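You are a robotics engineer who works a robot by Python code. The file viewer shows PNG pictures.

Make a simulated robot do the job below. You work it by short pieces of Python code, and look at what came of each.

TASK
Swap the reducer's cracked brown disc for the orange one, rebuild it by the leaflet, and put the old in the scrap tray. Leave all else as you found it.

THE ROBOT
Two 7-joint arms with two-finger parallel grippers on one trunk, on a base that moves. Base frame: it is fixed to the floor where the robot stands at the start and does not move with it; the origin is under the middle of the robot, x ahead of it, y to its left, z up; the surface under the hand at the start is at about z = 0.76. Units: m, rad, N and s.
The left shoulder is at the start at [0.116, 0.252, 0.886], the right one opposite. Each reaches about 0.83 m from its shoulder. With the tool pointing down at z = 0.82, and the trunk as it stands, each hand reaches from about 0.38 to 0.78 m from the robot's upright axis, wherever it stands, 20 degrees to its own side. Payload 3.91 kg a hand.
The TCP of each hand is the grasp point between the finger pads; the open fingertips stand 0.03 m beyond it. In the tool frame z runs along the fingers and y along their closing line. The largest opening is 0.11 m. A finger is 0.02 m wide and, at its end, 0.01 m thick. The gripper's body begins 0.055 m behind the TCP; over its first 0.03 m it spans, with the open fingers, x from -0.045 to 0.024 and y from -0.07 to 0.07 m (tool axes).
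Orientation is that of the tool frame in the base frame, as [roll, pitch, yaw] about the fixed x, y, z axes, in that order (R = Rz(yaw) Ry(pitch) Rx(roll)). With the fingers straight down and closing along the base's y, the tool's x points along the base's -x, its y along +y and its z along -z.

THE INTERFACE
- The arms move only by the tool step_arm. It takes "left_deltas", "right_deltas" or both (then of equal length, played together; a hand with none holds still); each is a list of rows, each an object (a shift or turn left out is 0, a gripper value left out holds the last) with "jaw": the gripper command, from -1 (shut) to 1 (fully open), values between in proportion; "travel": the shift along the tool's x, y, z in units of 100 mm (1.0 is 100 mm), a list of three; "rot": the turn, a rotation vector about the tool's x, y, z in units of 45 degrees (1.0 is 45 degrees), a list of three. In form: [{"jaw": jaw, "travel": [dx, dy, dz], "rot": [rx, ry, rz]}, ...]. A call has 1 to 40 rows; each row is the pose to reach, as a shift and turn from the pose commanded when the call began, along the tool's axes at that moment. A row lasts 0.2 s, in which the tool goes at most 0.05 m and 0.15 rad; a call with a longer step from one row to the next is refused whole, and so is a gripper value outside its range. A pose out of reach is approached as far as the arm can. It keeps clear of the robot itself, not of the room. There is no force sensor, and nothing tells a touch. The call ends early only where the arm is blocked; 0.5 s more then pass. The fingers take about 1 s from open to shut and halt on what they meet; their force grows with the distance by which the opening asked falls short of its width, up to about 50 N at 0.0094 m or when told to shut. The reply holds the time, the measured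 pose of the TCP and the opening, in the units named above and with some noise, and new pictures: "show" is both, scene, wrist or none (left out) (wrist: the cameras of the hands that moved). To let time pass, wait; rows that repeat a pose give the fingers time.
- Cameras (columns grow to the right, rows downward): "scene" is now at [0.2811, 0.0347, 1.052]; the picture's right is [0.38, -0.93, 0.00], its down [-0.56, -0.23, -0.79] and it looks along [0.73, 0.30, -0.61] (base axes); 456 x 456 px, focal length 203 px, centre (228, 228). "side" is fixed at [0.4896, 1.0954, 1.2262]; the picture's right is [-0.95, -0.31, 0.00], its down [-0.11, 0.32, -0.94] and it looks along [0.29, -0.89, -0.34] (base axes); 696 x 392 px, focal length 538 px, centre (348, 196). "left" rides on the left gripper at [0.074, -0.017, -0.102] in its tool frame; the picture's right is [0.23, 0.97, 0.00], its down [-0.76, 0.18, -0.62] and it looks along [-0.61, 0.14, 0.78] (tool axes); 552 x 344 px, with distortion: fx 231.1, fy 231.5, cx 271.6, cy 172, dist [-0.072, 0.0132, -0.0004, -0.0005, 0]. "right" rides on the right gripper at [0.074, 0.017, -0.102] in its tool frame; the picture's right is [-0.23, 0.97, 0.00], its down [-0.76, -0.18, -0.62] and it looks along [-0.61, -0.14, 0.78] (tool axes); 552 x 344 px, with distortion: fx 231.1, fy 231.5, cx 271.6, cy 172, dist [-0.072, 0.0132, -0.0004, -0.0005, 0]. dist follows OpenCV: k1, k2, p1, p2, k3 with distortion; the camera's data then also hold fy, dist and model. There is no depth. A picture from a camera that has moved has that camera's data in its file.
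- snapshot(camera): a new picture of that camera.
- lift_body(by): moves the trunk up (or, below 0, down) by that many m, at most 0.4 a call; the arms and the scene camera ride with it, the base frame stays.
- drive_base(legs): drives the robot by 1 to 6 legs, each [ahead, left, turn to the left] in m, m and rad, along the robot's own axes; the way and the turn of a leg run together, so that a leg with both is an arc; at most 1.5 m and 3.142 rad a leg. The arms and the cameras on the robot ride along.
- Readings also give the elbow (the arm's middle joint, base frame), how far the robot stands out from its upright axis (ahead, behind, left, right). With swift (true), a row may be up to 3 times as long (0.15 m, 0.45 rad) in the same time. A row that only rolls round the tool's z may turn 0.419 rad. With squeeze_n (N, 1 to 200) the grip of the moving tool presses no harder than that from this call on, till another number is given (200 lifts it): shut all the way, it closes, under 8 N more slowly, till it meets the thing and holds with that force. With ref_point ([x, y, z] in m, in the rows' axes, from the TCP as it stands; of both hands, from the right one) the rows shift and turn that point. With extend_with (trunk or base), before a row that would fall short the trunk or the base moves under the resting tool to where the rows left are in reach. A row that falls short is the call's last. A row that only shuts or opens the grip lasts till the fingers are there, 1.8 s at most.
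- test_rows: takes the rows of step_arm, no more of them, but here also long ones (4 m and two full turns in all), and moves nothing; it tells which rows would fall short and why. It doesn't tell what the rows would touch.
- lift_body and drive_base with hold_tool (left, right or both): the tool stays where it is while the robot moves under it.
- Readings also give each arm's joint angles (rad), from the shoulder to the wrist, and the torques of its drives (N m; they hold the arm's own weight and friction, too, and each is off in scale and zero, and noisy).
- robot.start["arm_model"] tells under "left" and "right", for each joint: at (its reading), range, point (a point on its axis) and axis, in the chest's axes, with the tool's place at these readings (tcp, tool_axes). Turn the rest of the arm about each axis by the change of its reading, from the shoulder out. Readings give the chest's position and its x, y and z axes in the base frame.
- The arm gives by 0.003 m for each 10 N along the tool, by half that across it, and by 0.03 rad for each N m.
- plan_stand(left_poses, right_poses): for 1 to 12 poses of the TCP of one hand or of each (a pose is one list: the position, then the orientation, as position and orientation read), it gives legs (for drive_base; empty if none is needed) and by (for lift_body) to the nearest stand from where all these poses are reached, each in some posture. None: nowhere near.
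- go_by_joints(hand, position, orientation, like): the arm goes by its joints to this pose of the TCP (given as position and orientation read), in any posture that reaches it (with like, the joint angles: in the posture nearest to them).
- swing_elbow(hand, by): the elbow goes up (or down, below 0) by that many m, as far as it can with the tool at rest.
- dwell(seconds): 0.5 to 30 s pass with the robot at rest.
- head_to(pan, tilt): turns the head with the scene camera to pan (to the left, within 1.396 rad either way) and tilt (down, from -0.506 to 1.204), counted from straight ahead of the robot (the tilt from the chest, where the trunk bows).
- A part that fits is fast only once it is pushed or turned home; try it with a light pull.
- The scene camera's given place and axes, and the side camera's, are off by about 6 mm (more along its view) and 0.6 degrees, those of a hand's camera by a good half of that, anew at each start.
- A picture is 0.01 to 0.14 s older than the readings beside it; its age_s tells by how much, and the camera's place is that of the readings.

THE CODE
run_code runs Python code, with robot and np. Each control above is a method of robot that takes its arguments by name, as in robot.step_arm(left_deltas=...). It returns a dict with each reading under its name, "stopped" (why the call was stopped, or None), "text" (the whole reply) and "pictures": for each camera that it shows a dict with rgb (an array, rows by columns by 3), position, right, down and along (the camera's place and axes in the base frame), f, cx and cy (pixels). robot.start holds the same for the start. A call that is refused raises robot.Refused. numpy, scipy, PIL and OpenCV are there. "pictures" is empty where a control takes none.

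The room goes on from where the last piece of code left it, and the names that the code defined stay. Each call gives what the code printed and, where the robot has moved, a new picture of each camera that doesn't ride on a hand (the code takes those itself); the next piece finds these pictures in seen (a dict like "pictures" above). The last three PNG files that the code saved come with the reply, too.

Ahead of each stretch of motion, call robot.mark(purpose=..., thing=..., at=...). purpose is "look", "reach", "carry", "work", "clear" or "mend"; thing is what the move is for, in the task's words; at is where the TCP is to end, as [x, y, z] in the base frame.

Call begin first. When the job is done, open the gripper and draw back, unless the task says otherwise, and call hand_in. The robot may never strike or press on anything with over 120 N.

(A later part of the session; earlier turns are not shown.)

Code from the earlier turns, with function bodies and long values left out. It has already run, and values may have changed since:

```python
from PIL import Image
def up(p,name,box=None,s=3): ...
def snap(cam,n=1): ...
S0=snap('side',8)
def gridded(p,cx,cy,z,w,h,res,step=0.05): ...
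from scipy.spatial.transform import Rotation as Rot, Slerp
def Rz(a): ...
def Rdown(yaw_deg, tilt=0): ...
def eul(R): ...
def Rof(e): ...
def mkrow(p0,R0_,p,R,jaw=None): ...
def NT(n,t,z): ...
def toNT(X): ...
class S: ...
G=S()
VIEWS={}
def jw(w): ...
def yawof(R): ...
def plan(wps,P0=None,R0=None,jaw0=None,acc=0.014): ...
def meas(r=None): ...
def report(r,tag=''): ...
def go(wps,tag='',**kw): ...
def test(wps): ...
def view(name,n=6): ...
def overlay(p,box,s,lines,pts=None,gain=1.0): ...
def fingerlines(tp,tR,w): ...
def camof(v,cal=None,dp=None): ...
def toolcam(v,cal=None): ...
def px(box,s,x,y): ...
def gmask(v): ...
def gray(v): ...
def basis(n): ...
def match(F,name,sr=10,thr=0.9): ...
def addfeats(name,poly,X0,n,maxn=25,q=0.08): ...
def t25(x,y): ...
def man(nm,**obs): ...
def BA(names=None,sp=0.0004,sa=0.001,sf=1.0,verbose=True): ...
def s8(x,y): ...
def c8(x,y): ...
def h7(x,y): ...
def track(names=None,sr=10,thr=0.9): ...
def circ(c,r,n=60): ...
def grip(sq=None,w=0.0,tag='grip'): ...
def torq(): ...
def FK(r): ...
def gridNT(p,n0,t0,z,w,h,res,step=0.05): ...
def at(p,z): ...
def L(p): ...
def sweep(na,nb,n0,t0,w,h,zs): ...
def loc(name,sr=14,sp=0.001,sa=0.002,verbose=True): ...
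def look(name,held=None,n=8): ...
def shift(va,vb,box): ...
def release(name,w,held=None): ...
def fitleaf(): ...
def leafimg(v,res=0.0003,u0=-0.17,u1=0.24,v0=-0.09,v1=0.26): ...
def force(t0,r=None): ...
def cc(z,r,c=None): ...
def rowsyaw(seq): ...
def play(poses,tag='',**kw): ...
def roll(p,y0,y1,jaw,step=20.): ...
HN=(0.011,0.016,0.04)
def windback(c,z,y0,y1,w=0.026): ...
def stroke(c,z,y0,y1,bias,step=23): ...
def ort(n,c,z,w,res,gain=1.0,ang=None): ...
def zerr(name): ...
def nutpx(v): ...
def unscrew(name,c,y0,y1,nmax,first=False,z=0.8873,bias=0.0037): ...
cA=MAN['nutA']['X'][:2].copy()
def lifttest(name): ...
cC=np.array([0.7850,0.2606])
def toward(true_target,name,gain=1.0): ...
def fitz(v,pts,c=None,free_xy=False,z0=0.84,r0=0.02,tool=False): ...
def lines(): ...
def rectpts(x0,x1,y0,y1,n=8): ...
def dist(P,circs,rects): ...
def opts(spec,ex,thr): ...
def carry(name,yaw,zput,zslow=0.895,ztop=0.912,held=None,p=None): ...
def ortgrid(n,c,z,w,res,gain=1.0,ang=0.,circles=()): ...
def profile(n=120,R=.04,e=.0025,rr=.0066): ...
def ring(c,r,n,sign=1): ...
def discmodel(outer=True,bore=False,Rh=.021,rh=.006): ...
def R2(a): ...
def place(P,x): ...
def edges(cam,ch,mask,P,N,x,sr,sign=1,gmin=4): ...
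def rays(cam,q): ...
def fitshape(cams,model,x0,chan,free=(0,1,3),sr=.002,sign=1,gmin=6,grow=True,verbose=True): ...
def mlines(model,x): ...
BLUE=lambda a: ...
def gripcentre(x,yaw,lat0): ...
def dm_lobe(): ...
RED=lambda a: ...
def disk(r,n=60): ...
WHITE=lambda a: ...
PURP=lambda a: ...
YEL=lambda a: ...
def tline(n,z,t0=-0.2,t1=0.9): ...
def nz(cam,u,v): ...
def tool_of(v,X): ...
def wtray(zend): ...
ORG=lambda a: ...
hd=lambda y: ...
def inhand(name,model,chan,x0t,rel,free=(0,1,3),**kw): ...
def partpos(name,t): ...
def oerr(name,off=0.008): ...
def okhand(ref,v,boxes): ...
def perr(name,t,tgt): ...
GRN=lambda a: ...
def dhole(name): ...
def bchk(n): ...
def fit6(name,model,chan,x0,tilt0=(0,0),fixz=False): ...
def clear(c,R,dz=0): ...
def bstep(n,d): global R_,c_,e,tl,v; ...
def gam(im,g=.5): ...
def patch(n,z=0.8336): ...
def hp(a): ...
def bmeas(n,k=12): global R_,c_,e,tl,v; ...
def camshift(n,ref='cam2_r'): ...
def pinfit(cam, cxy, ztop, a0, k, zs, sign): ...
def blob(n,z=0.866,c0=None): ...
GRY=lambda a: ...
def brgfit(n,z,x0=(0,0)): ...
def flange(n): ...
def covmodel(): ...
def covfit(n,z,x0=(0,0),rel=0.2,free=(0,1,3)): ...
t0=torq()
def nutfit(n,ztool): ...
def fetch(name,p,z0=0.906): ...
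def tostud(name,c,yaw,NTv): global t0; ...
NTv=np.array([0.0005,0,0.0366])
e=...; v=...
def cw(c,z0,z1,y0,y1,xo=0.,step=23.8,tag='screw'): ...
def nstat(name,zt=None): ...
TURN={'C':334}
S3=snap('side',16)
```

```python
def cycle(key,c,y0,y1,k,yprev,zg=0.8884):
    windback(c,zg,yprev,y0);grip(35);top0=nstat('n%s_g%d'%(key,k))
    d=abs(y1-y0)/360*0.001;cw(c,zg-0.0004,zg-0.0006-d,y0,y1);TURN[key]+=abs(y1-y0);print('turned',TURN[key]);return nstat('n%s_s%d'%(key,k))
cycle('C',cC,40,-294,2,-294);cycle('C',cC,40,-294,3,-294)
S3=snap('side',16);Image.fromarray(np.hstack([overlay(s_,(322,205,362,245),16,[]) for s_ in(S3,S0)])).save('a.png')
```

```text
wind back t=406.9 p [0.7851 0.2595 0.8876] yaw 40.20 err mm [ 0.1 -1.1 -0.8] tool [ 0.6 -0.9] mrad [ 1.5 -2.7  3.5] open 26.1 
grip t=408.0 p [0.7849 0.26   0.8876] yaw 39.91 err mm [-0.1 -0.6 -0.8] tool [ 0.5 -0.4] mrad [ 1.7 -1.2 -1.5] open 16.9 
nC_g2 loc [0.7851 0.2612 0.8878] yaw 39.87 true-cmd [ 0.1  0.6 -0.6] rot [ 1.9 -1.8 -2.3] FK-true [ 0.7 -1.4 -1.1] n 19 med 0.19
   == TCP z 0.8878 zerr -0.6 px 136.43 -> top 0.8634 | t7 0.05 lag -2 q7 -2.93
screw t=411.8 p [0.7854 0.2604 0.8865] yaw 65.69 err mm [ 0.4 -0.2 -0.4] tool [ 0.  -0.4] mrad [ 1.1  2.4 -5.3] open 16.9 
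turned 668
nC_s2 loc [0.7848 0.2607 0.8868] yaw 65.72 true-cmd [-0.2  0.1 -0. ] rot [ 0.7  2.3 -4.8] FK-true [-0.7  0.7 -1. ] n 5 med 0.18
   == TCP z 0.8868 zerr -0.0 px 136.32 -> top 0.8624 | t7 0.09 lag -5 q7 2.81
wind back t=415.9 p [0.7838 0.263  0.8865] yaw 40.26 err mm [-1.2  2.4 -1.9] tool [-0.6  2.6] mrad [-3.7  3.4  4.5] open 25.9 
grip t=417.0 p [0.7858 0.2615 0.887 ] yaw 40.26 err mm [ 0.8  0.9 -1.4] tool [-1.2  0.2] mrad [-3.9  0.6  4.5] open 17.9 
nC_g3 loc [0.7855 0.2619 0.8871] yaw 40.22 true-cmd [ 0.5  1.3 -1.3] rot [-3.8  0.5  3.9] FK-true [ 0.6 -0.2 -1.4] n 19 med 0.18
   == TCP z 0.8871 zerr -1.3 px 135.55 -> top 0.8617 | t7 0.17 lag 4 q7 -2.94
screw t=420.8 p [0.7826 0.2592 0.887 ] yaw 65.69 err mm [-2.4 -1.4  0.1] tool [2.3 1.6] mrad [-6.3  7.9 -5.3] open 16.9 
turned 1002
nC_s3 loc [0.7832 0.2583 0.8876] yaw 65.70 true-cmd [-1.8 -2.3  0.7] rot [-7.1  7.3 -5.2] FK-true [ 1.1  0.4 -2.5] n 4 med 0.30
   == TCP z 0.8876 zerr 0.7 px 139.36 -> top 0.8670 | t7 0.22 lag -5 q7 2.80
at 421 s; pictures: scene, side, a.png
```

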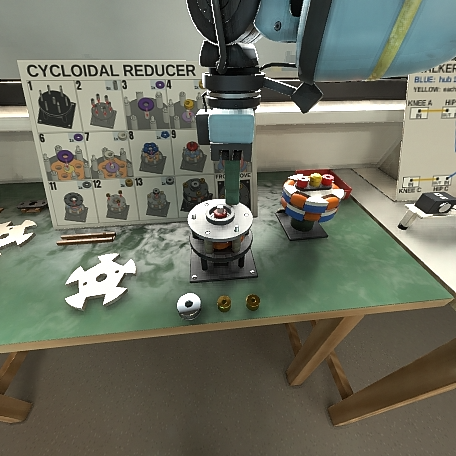

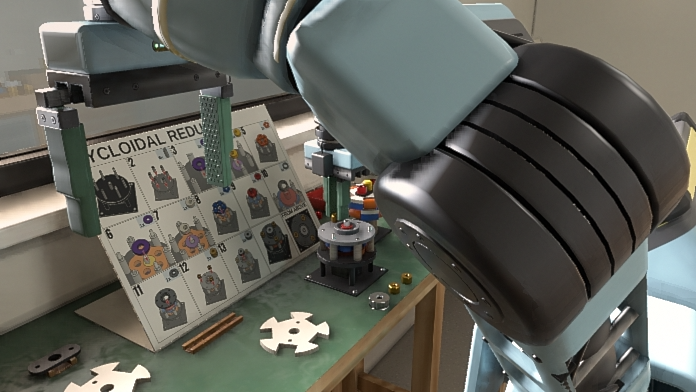

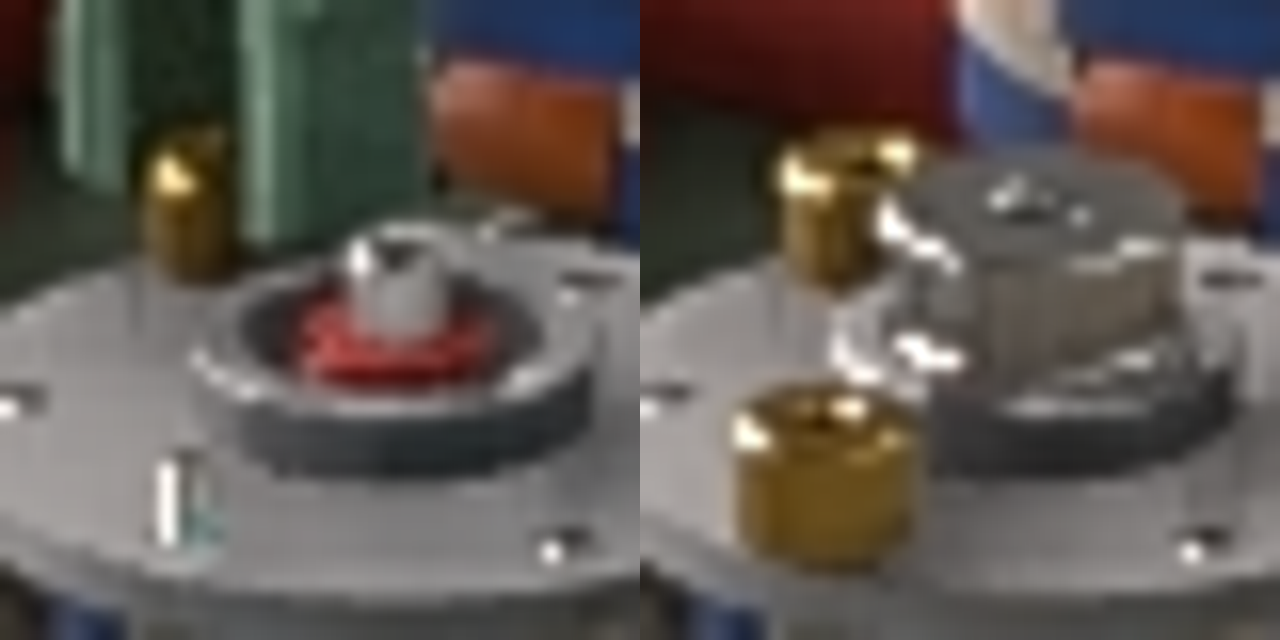

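```python
windback(cC,0.8886,-294,40);grip(35);nstat('nC_g4');nutfit('nC_g4',camof(VIEWS['nC_g4'])['tp2'][2]-0.862)
def piece(key,c,y0,y1,z0,z1):
    cw(c,z0,z1,y0,y1,step=20);r=G.last;lag=Rot.from_matrix(meas()[1]@G.R.T).as_rotvec()[2]*1000
    TURN[key]+=abs(y1-y0);v=view('tmp',3);print('   turned',TURN[key],'t7 %.2f lag %.0f open %.1f'%(r['right_joint torques'][6],lag,r['right_opening']*1000),nutpx(v));return r['right_joint torques'][6],lag
y=40;z=0.8882
for k in range(5):
    t7,lag=piece('C',cC,y,y-60,z,z-0.00017);y-=60;z-=0.00017
    if t7>0.3 or lag>14:break
S3=snap('side',16);Image.fromarray(np.hstack([overlay(s_,(322,205,362,245),16,[]) for s_ in(S3,S0)])).save('a.png');print(y)
```

```text
wind back t=425.2 p [0.7843 0.2606 0.8868] yaw 39.91 err mm [-0.7  0.  -1.8] tool [0.5 0.4] mrad [ 1.9  0.3 -1.5] open 25.9 
grip t=426.2 p [0.7838 0.2606 0.8869] yaw 40.14 err mm [-1.2  0.  -1.7] tool [0.9 0.8] mrad [ 1.1 -0.4  2.5] open 17.8 
nC_g4 loc [0.7848 0.2614 0.8879] yaw 40.08 true-cmd [-0.2  0.8 -0.7] rot [ 2.1 -1.   1.4] FK-true [ 0.3  0.  -0.9] n 18 med 0.12
   == TCP z 0.8879 zerr -0.7 px 135.08 -> top 0.8618 | t7 0.09 lag 2 q7 -2.94
nC_g4 nut tool [ 0.22 -0.53 25.87] r 8.50
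screw t=427.5 p [0.7839 0.2603 0.8867] yaw -20.26 err mm [-1.1 -0.3 -1.3] tool [ 0.9 -0.7] mrad [ 0.2 -1.1 -4.5] open 17.8 
   turned 1062 t7 0.13 lag -5 open 17.8 (np.float64(118.67), np.float64(151.4))
screw t=428.6 p [0.7845 0.26   0.8875] yaw -80.13 err mm [-0.5 -0.6 -0.4] tool [-0.5 -0.6] mrad [-1.1  0.4 -2.3] open 17.8 
   turned 1122 t7 0.13 lag -2 open 17.8 (np.float64(118.8), np.float64(151.21))
screw t=429.7 p [0.7843 0.2602 0.8874] yaw -140.35 err mm [-0.7 -0.4 -0.3] tool [-0.8 -0.1] mrad [-4.5  7.9 -6.1] open 17.8 
   turned 1182 t7 0.14 lag -6 open 17.8 (np.float64(118.99), np.float64(151.32))
screw t=430.8 p [0.7852 0.2595 0.8859] yaw 159.89 err mm [ 0.2 -1.1 -1.6] tool [0.6 1. ] mrad [-2.7  3.1 -1.9] open 17.8 
   turned 1242 t7 0.07 lag -2 open 17.8 (np.float64(119.24), np.float64(151.77))
screw t=431.9 p [0.7854 0.2596 0.8857] yaw 99.90 err mm [ 0.4 -1.  -1.6] tool [ 1.1 -0.2] mrad [-1.8  4.4 -1.7] open 17.8 
   turned 1302 t7 0.06 lag -2 open 17.8 (np.float64(119.38), np.float64(151.36))
-260
at 432 s; pictures: scene, side, a.png
```

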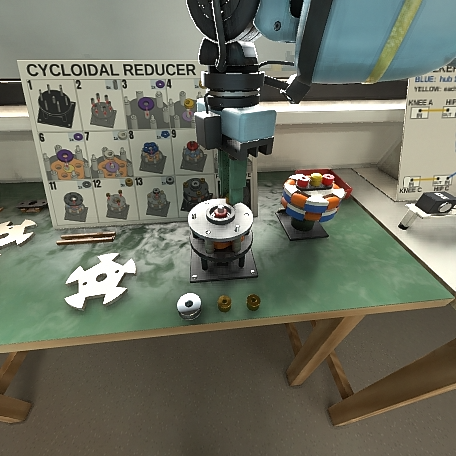

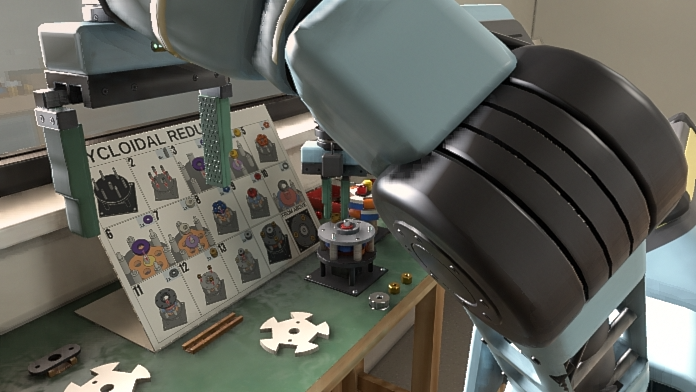

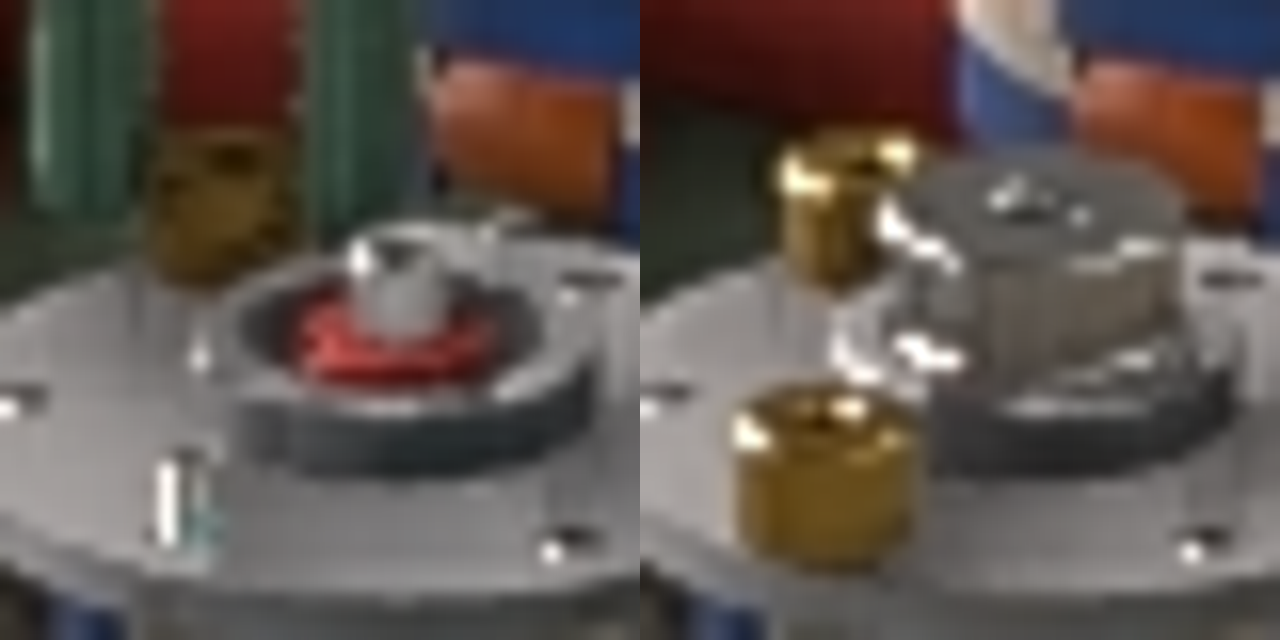

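```python
t7,lag=piece('C',cC,-260,-294,z,z-0.0001);y=-294
if not(t7>0.3 or lag>14):
    windback(cC,0.8884,-294,-20);grip(35);nstat('nC_g5')
    y=-20;z=0.8880
    for k in range(5):
        t7,lag=piece('C',cC,y,y-54,z,z-0.00015);y-=54;z-=0.00015
        if t7>0.3 or lag>14:break
S3=snap('side',16);Image.fromarray(np.hstack([overlay(s_,(322,205,362,245),16,[]) for s_ in(S3,S0)])).save('a.png');print(y)
```

```text
screw t=432.9 p [0.7857 0.2597 0.8856] yaw 65.98 err mm [ 0.7 -0.9 -1.6] tool [ 0.5 -1. ] mrad [-2.2  4.9 -0.3] open 17.7 
   turned 1336 t7 0.05 lag -0 open 17.7 (np.float64(119.51), np.float64(151.05))
wind back t=436.6 p [0.7846 0.2606 0.889 ] yaw -19.92 err mm [-0.4  0.   0.6] tool [ 0.4 -0.1] mrad [ 3.  -2.2  1.5] open 25.7 
grip t=437.1 p [0.787  0.2599 0.8882] yaw -19.92 err mm [ 2.  -0.7 -0.2] tool [-2.1  0. ] mrad [ 1.2 -1.5  1.5] open 17.8 
nC_g5 loc [0.7856 0.2602 0.8886] yaw -19.87 true-cmd [ 0.6 -0.4  0.2] rot [ 1.5 -1.5  2.2] FK-true [-0.8 -0.1 -0.7] n 28 med 0.12
   == TCP z 0.8886 zerr 0.2 px 133.05 -> top 0.8600 | t7 0.11 lag 1 q7 -1.90
screw t=438.3 p [0.7853 0.2589 0.8876] yaw -74.12 err mm [ 0.3 -1.7 -0.3] tool [-1.7 -0.2] mrad [-9.1 -0.9 -2.1] open 17.8 
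   turned 1390 t7 0.14 lag -2 open 17.8 (np.float64(116.89), np.float64(148.91))
screw t=439.4 p [0.7845 0.2594 0.8873] yaw -128.09 err mm [-0.5 -1.2 -0.4] tool [-1.3  0.3] mrad [-4.9  8.4 -1.6] open 17.8 
   turned 1444 t7 0.21 lag -2 open 17.8 (np.float64(116.98), np.float64(149.1))
screw t=440.6 p [0.7852 0.2598 0.8874] yaw 178.17 err mm [ 0.2 -0.8 -0.2] tool [0.2 0.8] mrad [-0.5 -2.   2.9] open 17.6 
   turned 1498 t7 0.36 lag 3 open 17.6 (np.float64(121.0), np.float64(153.35))
-182
at 441 s; pictures: scene, side, a.png
```

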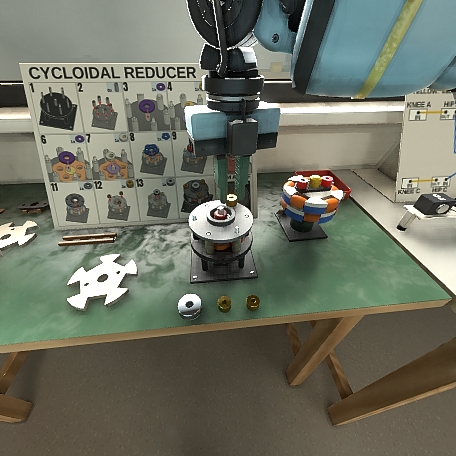

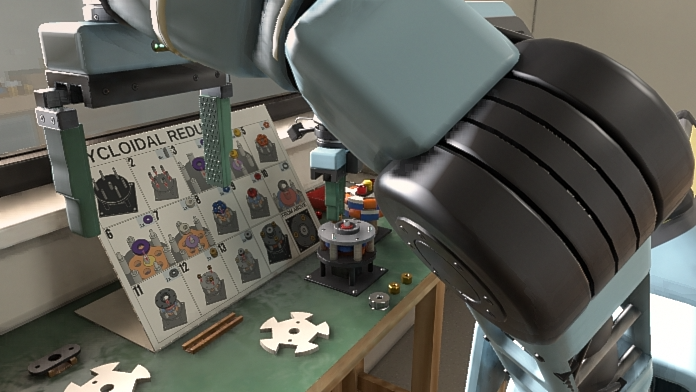

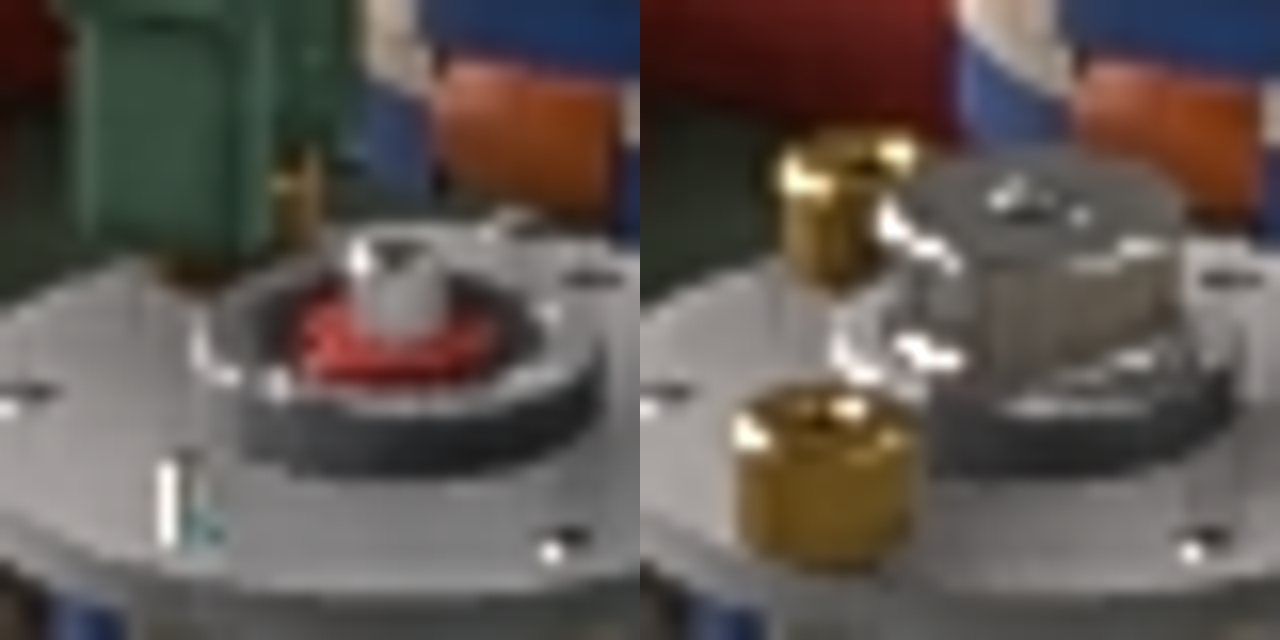

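```python
t7,lag=piece('C',cC,y,y-20,z,z);y-=20
print([round(robot.snapshot(camera='right').get('right_joint torques',[0]*7)[6],2) for _ in range(5)])
nstat('nC_t');up(VIEWS['nC_t'],'a.png',(200,60,340,190),6)
```

```text
screw t=441.5 p [0.785  0.2596 0.8872] yaw 157.77 err mm [ 0.  -1.  -0.4] tool [0.4 0.9] mrad [-5.6  1.2 -4. ] open 17.7 
   turned 1518 t7 0.17 lag -4 open 17.7 (np.float64(120.98), np.float64(153.34))
[0, 0, 0, 0, 0]
nC_t loc [0.7859 0.2596 0.8877] yaw 157.85 true-cmd [ 0.9 -1.   0.2] rot [-5.9 -1.2 -2.6] FK-true [-0.1  0.8 -0.6] n 62 med 0.23
   == TCP z 0.8877 zerr 0.2 px 137.10 -> top 0.8643 | t7 0.17 lag -4 q7 1.23
at 442 s; pictures: scene, side, a.png
```

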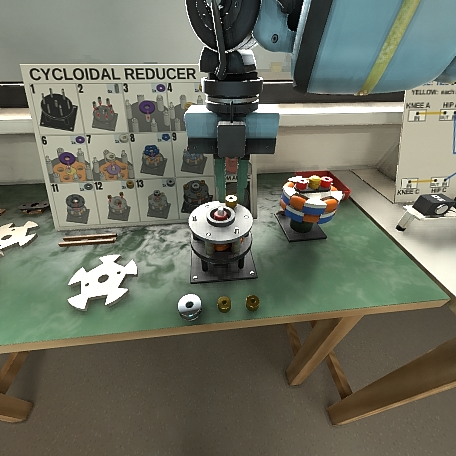

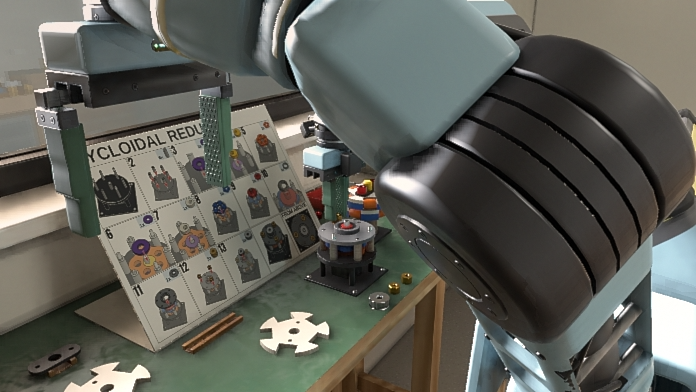

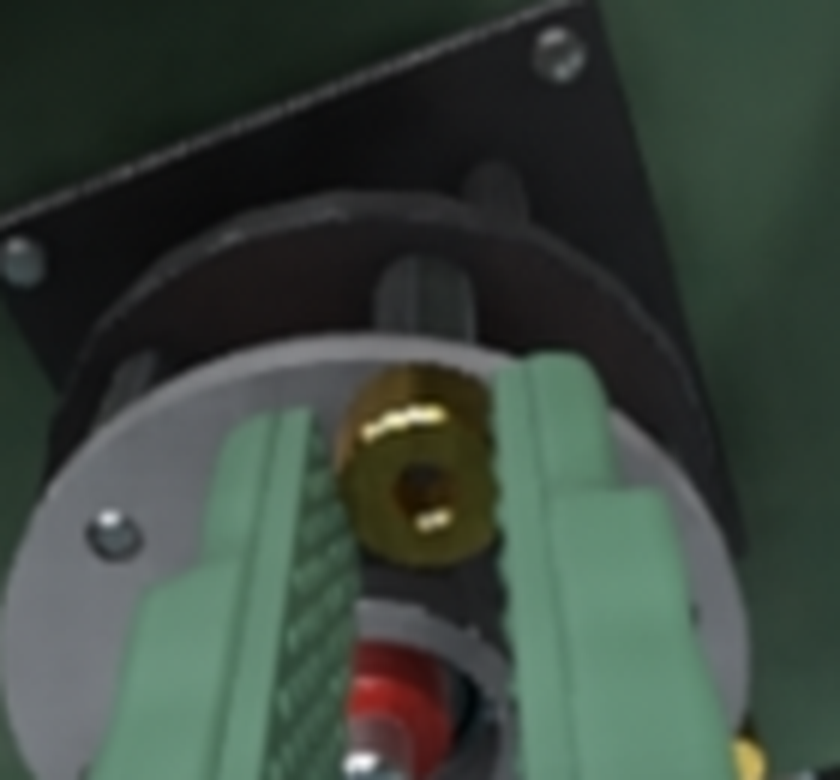

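```python
for k in range(3):
    t7,lag=piece('C',cC,y,y-30,z,z-0.00008);y-=30;z-=0.00008
    if t7>0.3 or lag>14:break
nstat('nC_t2');print(y)
```

```text
screw t=442.5 p [0.7845 0.261  0.8866] yaw 128.20 err mm [-0.5  0.4 -0.9] tool [-0.6  0.1] mrad [-7.6 -0.1  3.6] open 17.7 
   turned 1548 t7 0.25 lag 4 open 17.7 (np.float64(119.92), np.float64(152.06))
screw t=443.7 p [0.7844 0.2609 0.8865] yaw 98.30 err mm [-0.6  0.3 -0.9] tool [-0.4  0.6] mrad [-2.2  1.3  5.2] open 16.7 
   turned 1578 t7 0.32 lag 5 open 16.7 (np.float64(119.87), np.float64(151.75))
nC_t2 loc [0.7847 0.2592 0.8873] yaw 98.37 true-cmd [-0.3 -1.4 -0.1] rot [4.3 4.4 6.4] FK-true [0.1 0.6 0.8] n 49 med 0.23
   == TCP z 0.8873 zerr -0.1 px 135.82 -> top 0.8622 | t7 0.32 lag 5 q7 2.25
-262
at 444 s; pictures: scene, side
```

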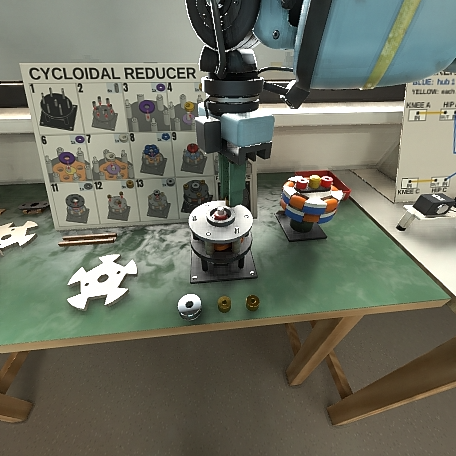

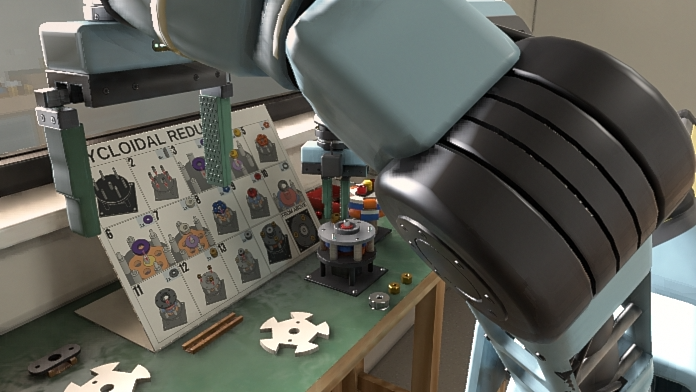

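```python
grip(50);t7,lag=piece('C',cC,y,y-24,z,z);y-=24
nstat('nC_t3')
```

```text
grip t=444.0 p [0.7844 0.2609 0.8865] yaw 98.30 err mm [-0.6  0.3 -0.9] tool [-0.4  0.6] mrad [-2.2  1.3  5.2] open 16.7 
screw t=445.0 p [0.7844 0.261  0.8867] yaw 74.23 err mm [-0.6  0.4 -0.7] tool [-0.2  0.7] mrad [2.2 4.1 4.1] open 17.3 
   turned 1602 t7 0.32 lag 4 open 17.3 (np.float64(119.67), np.float64(151.37))
nC_t3 loc [0.7845 0.2603 0.8875] yaw 74.26 true-cmd [-0.5 -0.3  0.1] rot [1.6 3.6 4.5] FK-true [-1.6 -1.1  0.2] n 9 med 0.12
   == TCP z 0.8875 zerr 0.1 px 135.51 -> top 0.8620 | t7 0.32 lag 4 q7 2.67
at 445 s; pictures: scene, side
```

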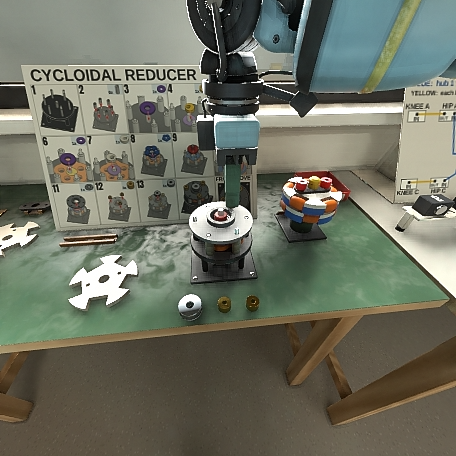

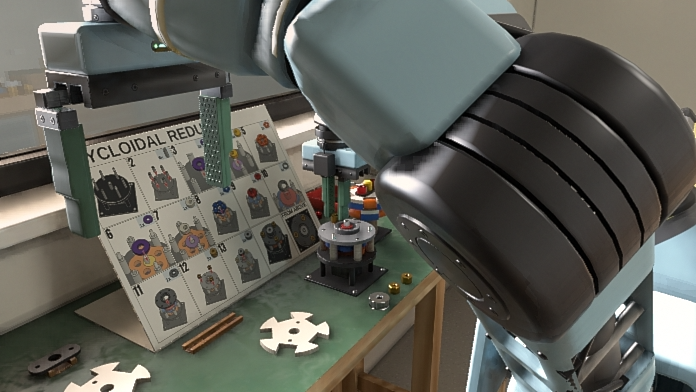

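```python
def transit(wps,y0,y1,tag,step=19.,skip=1,tail=1,**kw):
    ps=plan([dict(w_,R=G.R) for w_ in wps]);n=max(len(ps),int(np.ceil(abs(y1-y0)/step))+1+skip+tail)
    P_=np.vstack([G.P]+[p for p,_,_ in ps]);J_=np.r_[G.jaw,[j for _,_,j in ps]];u=np.linspace(0,len(ps),n+1)[1:]
    m=n-skip-tail;w=np.ones(m);w[0]=w[-1]=.5;ys=np.r_[[y0]*skip,y0+(y1-y0)*np.cumsum(w)/w.sum(),[y1]*tail]
    poses=[(np.array([np.interp(x,np.arange(len(P_)),P_[:,k]) for k in range(3)]),Rdown(yy),float(np.interp(x,np.arange(len(J_)),J_))) for x,yy in zip(u,ys)]
    return play(poses,tag,swift=True,**kw)
robot.mark(purpose='clear',thing='brass nut',at=L(at(G.P,0.906)))
grip(35,0.026,'release')
pn=np.array([0.6498,0.2770,0])
robot.mark(purpose='reach',thing='brass nut',at=L(at(pn,0.7962)))
transit([dict(p=at(G.P,0.908),v=0.012,r=0.008),dict(p=at(pn,0.908),r=0.03,v=0.03),dict(p=at(pn,0.813),v=0.025)],y,-14,'to nut',skip=1,tail=2)
v=view('nA_h',8);r=nutfit('nA_h',v['tp'][2]-0.7731)
up(v,'a.png',(190,50,350,200),5)
S3=snap('side',16);Image.fromarray(np.hstack([overlay(s_,(322,205,362,245),16,[]) for s_ in(S3,S0)])).save('b.png')
```

```text
release t=445.5 p [0.7844 0.2609 0.8867] yaw 73.77 err mm [-0.6  0.3 -0.7] tool [-0.1  0.7] mrad [ 1.   3.5 -4. ] open 25.7 
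to nut t=449.7 p [0.6504 0.2764 0.8122] yaw -14.07 err mm [ 0.6 -0.6 -0.8] tool [-0.7 -0.4] mrad [-2.5  0.6 -1.2] open 25.7 
nA_h nut tool [-0.18  2.11 39.1 ] r 8.53
at 450 s; pictures: scene, side, a.png, b.png
```

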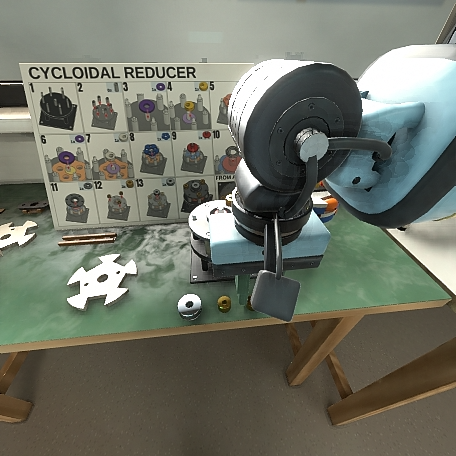

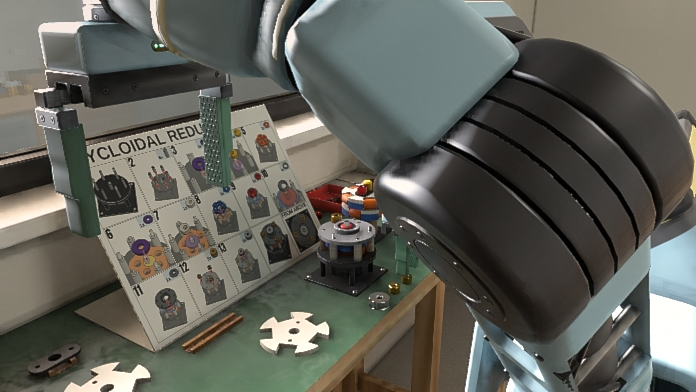

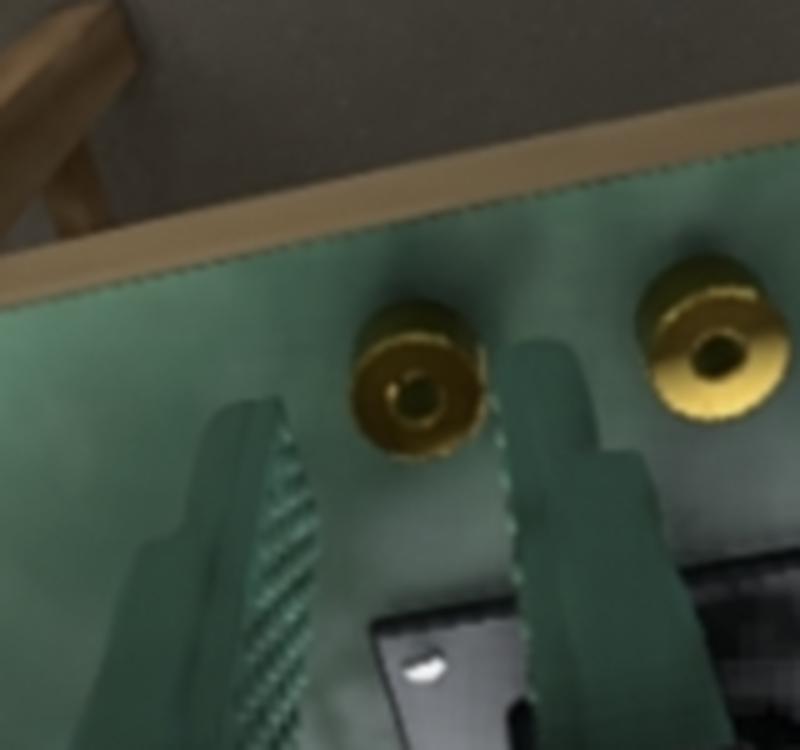

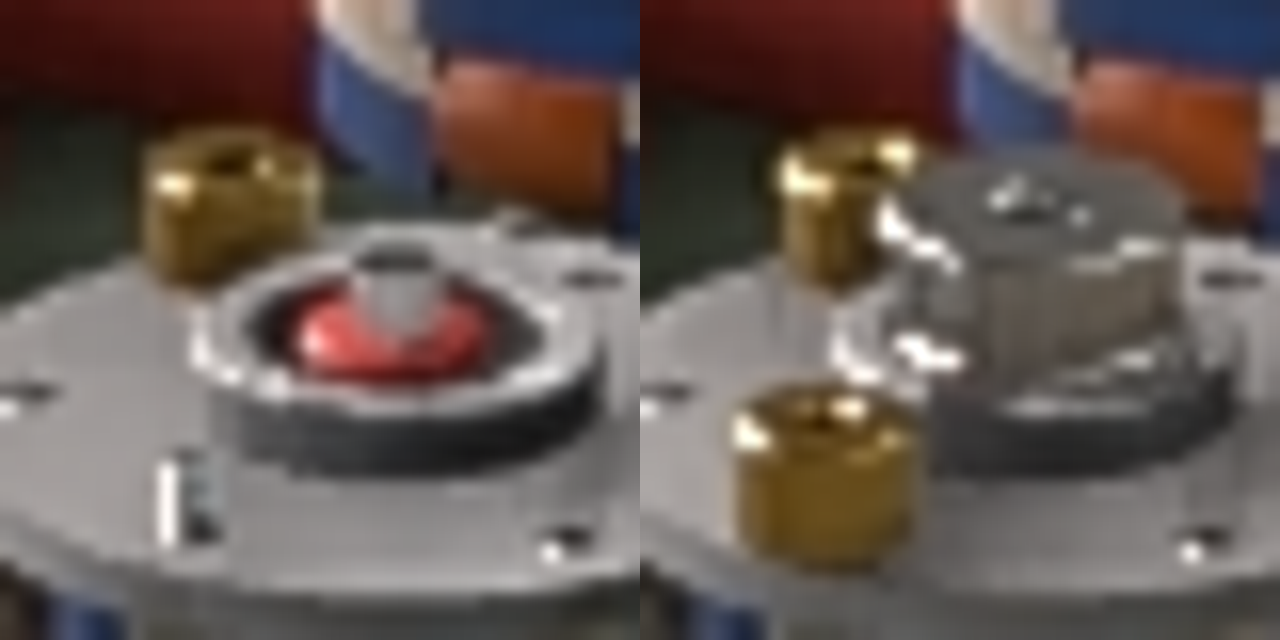

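```python
p1=G.P+Rdown(-14)@[-0.0003,0.0017,0]
go([dict(p=at(p1,0.806),v=0.005),dict(p=at(p1,0.7968),v=0.005)],'down')
v=view('nA_o',8);r=nutfit('nA_o',v['tp'][2]-0.7731)
if abs(r[0])<0.0018 and abs(r[1])<0.002:
    grip(35);v=view('nA_g',8);zt=v['tp'][2]-0.7731;r=nutfit('nA_g',zt);m=np.mean(nutpx(v));x2=-(m-(140.4-0.79*(zt*1000-19.3)))/1.33;print(nutpx(v),x2)
    NTv=np.array([(r[0]+0.0003+x2/1000)/2,0,zt+0.0133]);print(NTv)
    e=tostud('nA',cA,55,NTv);print(nutpx(VIEWS['nA_1']))
up(VIEWS[list(VIEWS)[-1]],'a.png',(190,50,350,200),5)
```

```text
down t=450.8 p [0.6514 0.2786 0.7968] yaw -14.07 err mm [0.9 0.  0. ] tool [-0.9  0.2] mrad [-2.5  0.6 -1.2] open 25.7 
nA_o nut tool [-0.71 -0.78 23.7 ] r 9.13
grip t=452.0 p [0.6514 0.2787 0.7968] yaw -14.07 err mm [0.9 0.1 0. ] tool [-0.8  0.3] mrad [-2.5  0.6 -1.2] open 17.7 
nA_g nut tool [-0.52 -0.21 23.7 ] r 8.84
(np.float64(120.63), np.float64(153.63)) -0.15488721804506167
[-0.0002  0.      0.037 ]
over stud t=456.0 p [0.7172 0.2789 0.8942] yaw 54.75 err mm [-0.7  1.4 -2.8] tool [-0.8  1.4] mrad [-1.5 -2.1 -4.3] open 17.7 
nA_1 loc [0.7177 0.2782 0.895 ] yaw 54.71 true-cmd [-0.2  0.8 -2. ] rot [-1.  -2.6 -5. ] FK-true [ 0.9  0.2 -0.9] n 13 med 0.22
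 err xy [-0.1   0.23] bottom z 0.8580 F [0. 0. 0.]
(np.float64(121.45), np.float64(153.58))
at 456 s; pictures: scene, side, a.png
```

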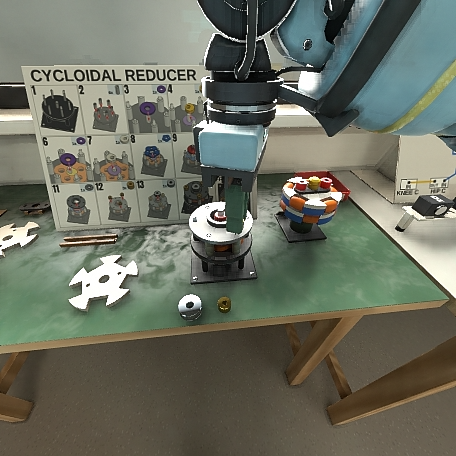

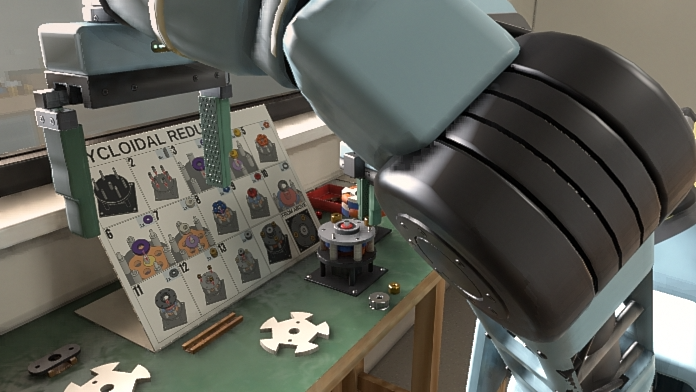

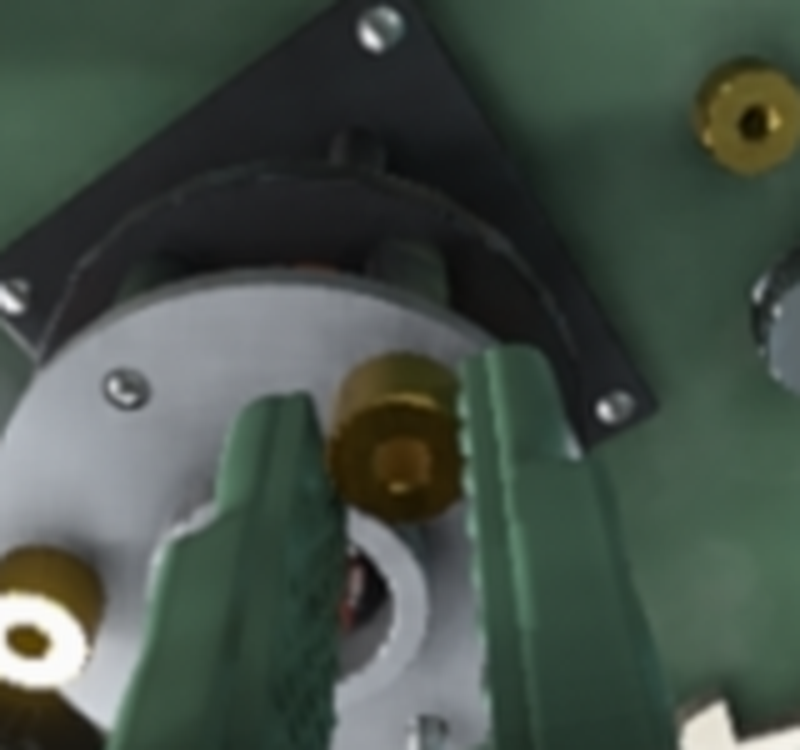

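```python
def puton(name,c,e):
    zc=0.8518+NTv[2]
    go([dict(p=np.r_[G.P[:2]-e[:2]*.6,zc+0.0025],v=0.0015)],'on');v=look(name+'_2',HN,8);e=perr(name+'_2',NTv,c);print(nutpx(v))
    if camof(v)['tp2'][2]-G.P[2]<0.001:
        go([dict(p=np.r_[G.P[:2]-e[:2]*.5,zc-0.0006],v=0.0015)],'on');v=look(name+'_3',HN,8);e=perr(name+'_3',NTv,c);print(nutpx(v))
    return e
e=puton('nA',cA,e)
if e[2]<0.8530:
    robot.mark(purpose='work',thing='brass nut',at=L(np.r_[cA[:2],0.887]))
    zc=0.8518+NTv[2];cw(cA,zc-0.0013,zc-0.0021,55,-279,NTv[0]);TURN['A']=334;nstat('nA_s1',(NTv[2]-.0133)*1000)
```

```text
on t=457.0 p [0.7176 0.2775 0.8917] yaw 54.75 err mm [-0.3  0.2  0.4] tool [0.1 0.4] mrad [-1.5 -2.1 -4.3] open 17.7 
nA_2 loc [0.7175 0.278  0.8923] yaw 54.70 true-cmd [-0.4  0.6  1. ] rot [-0.5 -2.  -5.3] FK-true [ 1.   0.7 -0.5] n 9 med 0.24
 err xy [-0.28 -0.03] bottom z 0.8553 F [ 0.9  0.5 -2.2]
(np.float64(121.21), np.float64(153.87))
on t=457.8 p [0.718  0.2775 0.8878] yaw 54.81 err mm [-0.1  0.1 -0.4] tool [-0.1  0.2] mrad [ 2.9 -2.8 -3.3] open 17.7 
nA_3 loc [0.7177 0.2778 0.8883] yaw 54.84 true-cmd [-0.4  0.5  0.1] rot [ 2.8 -3.1 -2.9] FK-true [0.2 0.8 0.6] n 8 med 0.19
 err xy [-0.09 -0.04] bottom z 0.8513 F [ 1.6 -3.8 -2.3]
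(np.float64(120.95), np.float64(154.52))
screw t=461.4 p [0.7174 0.2787 0.8882] yaw 80.71 err mm [-0.6  0.8  1.5] tool [-0.7  0.7] mrad [ 2.7 -2.  -5.1] open 17.7 
nA_s1 loc [0.7171 0.2777 0.888 ] yaw 80.62 true-cmd [-0.8 -0.3  1.3] rot [ 6.9  0.3 -6.5] FK-true [ 1.1 -0.1  0. ] n 33 med 0.25
   == TCP z 0.8880 zerr 1.3 px 137.16 -> top 0.8643 | t7 -0.01 lag -5 q7 2.77
at 461 s; pictures: scene, side
```

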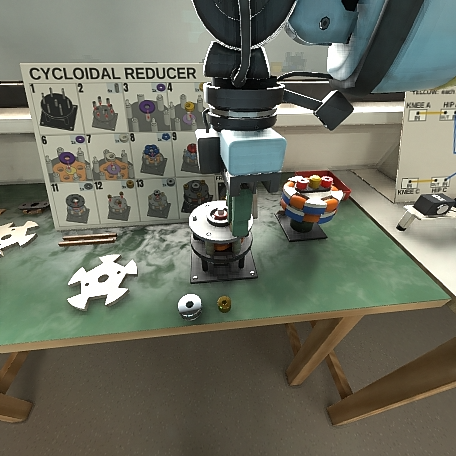

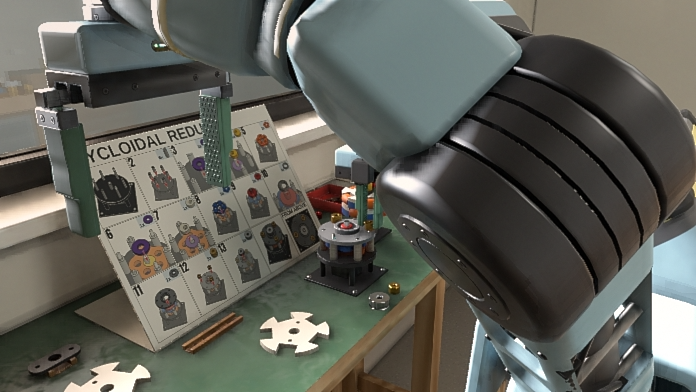

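```python
def cycle(key,c,y0,y1,k,yprev,zg=0.8888,sq=45):
    windback(c,zg,yprev,y0);grip(sq);top0=nstat('n%s_g%d'%(key,k))
    d=abs(y1-y0)/360*0.0008;cw(c,zg-0.0004,zg-0.0006-d,y0,y1);TURN[key]+=abs(y1-y0);print('turned',TURN[key]);return nstat('n%s_s%d'%(key,k))
for k in(2,3,4):
    cycle('A',cA,55,-279,k,-279)
    if G.last['right_joint torques'][6]>0.3:break
S3=snap('side',16);Image.fromarray(np.hstack([overlay(s_,(346,208,386,248),16,[]) for s_ in(S3,S0)])).save('a.png')
```

```text
wind back t=465.5 p [0.7188 0.2789 0.887 ] yaw 55.15 err mm [ 0.8  0.8 -1.8] tool [-1.1 -0.2] mrad [ 3.6 -1.8  2.7] open 26.1 
grip t=466.0 p [0.7187 0.279  0.8869] yaw 55.27 err mm [ 0.7  0.9 -1.9] tool [-1.1 -0.1] mrad [-2.6  5.   4.7] open 16.5 
nA_g2 loc [0.7187 0.2786 0.8876] yaw 55.27 true-cmd [ 0.7  0.5 -1.2] rot [-3.   4.5  4.7] FK-true [ 0.  -0.1  0.1] n 8 med 0.17
   == TCP z 0.8876 zerr -1.2 px 137.13 -> top 0.8641 | t7 0.14 lag 5 q7 -2.96
screw t=469.7 p [0.7177 0.2785 0.886 ] yaw 80.59 err mm [-0.3  0.4 -1.5] tool [-0.3  0.3] mrad [-1.9  0.9 -7.1] open 16.5 
turned 668
nA_s2 loc [0.7174 0.278  0.8873] yaw 80.53 true-cmd [-0.6 -0.1 -0.1] rot [ 2.4  2.1 -8.3] FK-true [-0.4  0.2 -0.7] n 33 med 0.24
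   == TCP z 0.8873 zerr -0.1 px 136.39 -> top 0.8630 | t7 0.04 lag -7 q7 2.79
wind back t=473.9 p [0.7179 0.2799 0.8887] yaw 55.21 err mm [-0.1  1.8 -0.1] tool [-1.4  1.1] mrad [-2.1 -2.9  3.7] open 25.5 
grip t=474.4 p [0.7181 0.2798 0.8883] yaw 55.10 err mm [ 0.1  1.7 -0.5] tool [-1.4  0.9] mrad [-0.3 -0.5  1.7] open 17.7 
nA_g3 loc [0.7183 0.2792 0.8888] yaw 55.09 true-cmd [0.3 1.1 0. ] rot [-0.8 -1.   1.6] FK-true [-0.7 -0.2 -0.4] n 8 med 0.18
   == TCP z 0.8888 zerr 0.0 px 134.42 -> top 0.8619 | t7 0.08 lag 2 q7 -2.96
screw t=478.1 p [0.7175 0.279  0.8872] yaw 80.88 err mm [-0.5  0.9 -0.3] tool [-0.8  0.6] mrad [ 3.2  1.1 -2.1] open 17.7 
turned 1002
nA_s3 loc [0.7176 0.2786 0.8883] yaw 80.84 true-cmd [-0.4  0.4  0.8] rot [ 6.2  2.1 -2.7] FK-true [-0.3  1.2 -0.2] n 33 med 0.19
   == TCP z 0.8883 zerr 0.8 px 134.03 -> top 0.8609 | t7 0.13 lag -2 q7 2.77
wind back t=482.3 p [0.7188 0.2794 0.8898] yaw 54.98 err mm [0.8 1.3 1. ] tool [-1.5  0.1] mrad [ 1.2 -0.1 -0.3] open 25.7 
grip t=482.9 p [0.7189 0.2793 0.8896] yaw 54.98 err mm [0.9 1.2 0.8] tool [-1.5 -0.1] mrad [-0.5  1.1 -0.3] open 17.0 
nA_g4 loc [0.718  0.279  0.8894] yaw 54.98 true-cmd [-0.   0.8  0.6] rot [-0.7  1.5 -0.4] FK-true [0.2 1.  0.4] n 7 med 0.17
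   == TCP z 0.8894 zerr 0.6 px 134.18 -> top 0.8622 | t7 0.14 lag -0 q7 -2.95
screw t=486.5 p [0.7174 0.2783 0.8873] yaw 80.82 err mm [-0.6  0.2 -0.2] tool [-0.1  0.6] mrad [ 4.7 -2.4 -3.1] open 16.6 
turned 1336
nA_s4 loc [0.7173 0.2784 0.888 ] yaw 80.83 true-cmd [-0.7  0.3  0.6] rot [ 7.1 -0.7 -3. ] FK-true [0.2 1.  0.5] n 34 med 0.28
   == TCP z 0.8880 zerr 0.6 px 134.07 -> top 0.8607 | t7 0.13 lag -3 q7 2.77
at 486 s; pictures: scene, side, a.png
```

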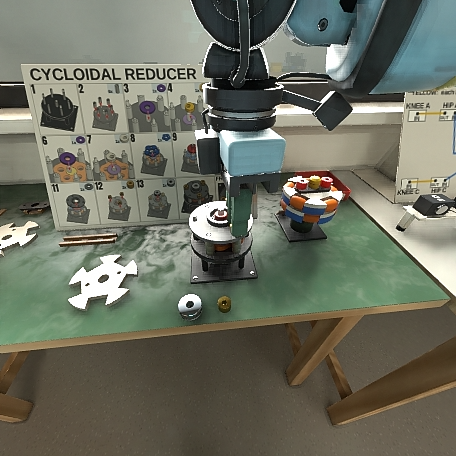

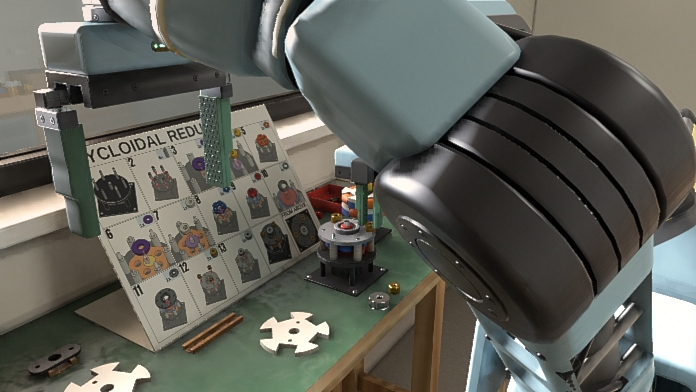

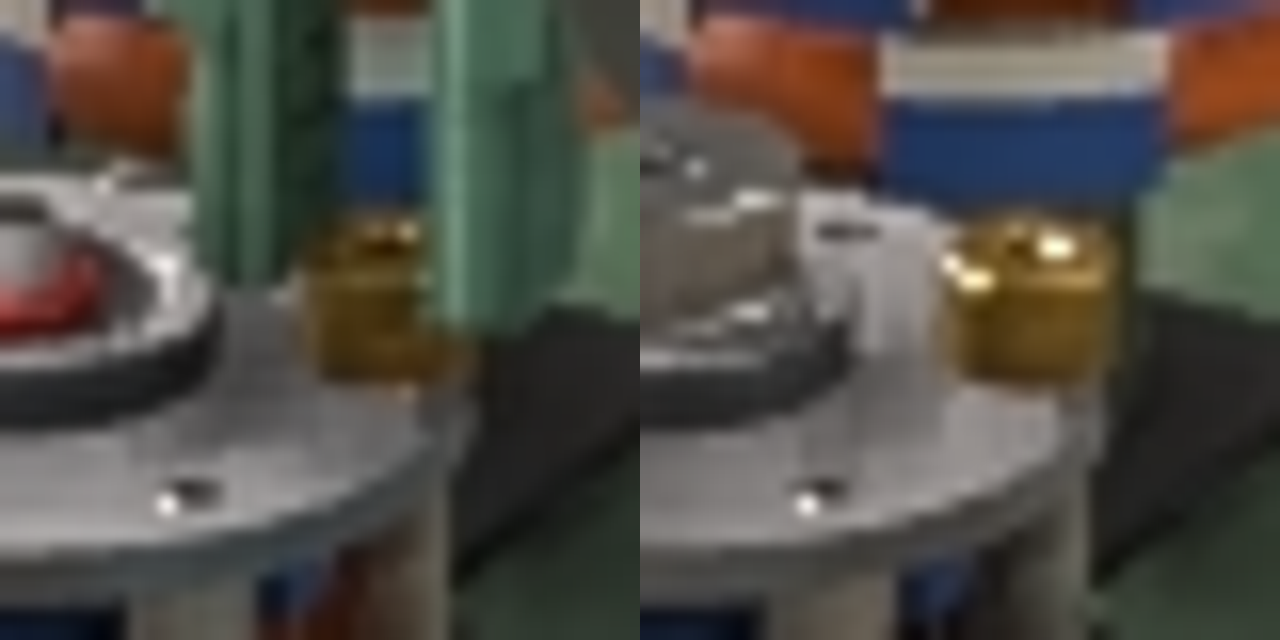

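```python
def finish(key,c,ylow,zg=0.8886):
    y=ylow+260;windback(c,zg,ylow,y);grip(50);z=zg-0.0005;hi=0
    for d in(110,40,40,35,35):
        t7,lag=piece(key,c,y,y-d,z,z-d/360*.0008);y-=d;z-=d/360*.0008
        hi=hi+1 if t7>0.22 else 0
        if hi>=2:break
    nstat('n%s_t'%key);return y,hi
y,hi=finish('A',cA,-279);print(y,hi)
```

```text
wind back t=490.1 p [0.7177 0.2777 0.8875] yaw -18.94 err mm [-0.3 -0.4 -1.1] tool [ 0.1 -0.5] mrad [-0.9 -0.8  1. ] open 25.5 
grip t=490.6 p [0.7176 0.2775 0.8876] yaw -18.94 err mm [-0.4 -0.6 -1. ] tool [ 0.2 -0.7] mrad [-0.9 -0.8  1. ] open 17.2 
screw t=492.4 p [0.7175 0.2779 0.8871] yaw -128.83 err mm [-0.5 -0.2 -0.8] tool [-0.5 -0.2] mrad [-1.2  0.2  2.9] open 17.6 
   turned 1446 t7 0.38 lag 3 open 17.6 (np.float64(119.19), np.float64(151.82))
screw t=493.3 p [0.7172 0.2784 0.8867] yaw -168.31 err mm [-0.8  0.3 -1.1] tool [-0.7 -0.4] mrad [-0.2 -2.1 12. ] open 17.7 
   turned 1486 t7 0.41 lag 12 open 17.7 (np.float64(119.91), np.float64(151.98))
nA_t loc [0.7187 0.2779 0.8872] yaw -168.45 true-cmd [ 0.8 -0.2 -0.6] rot [ 0.3 -3.   9.7] FK-true [-0.7  0.1 -0.4] n 14 med 0.16
   == TCP z 0.8872 zerr -0.6 px 135.94 -> top 0.8622 | t7 0.41 lag 12 q7 0.86
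-169 2
at 493 s; pictures: scene, side
```

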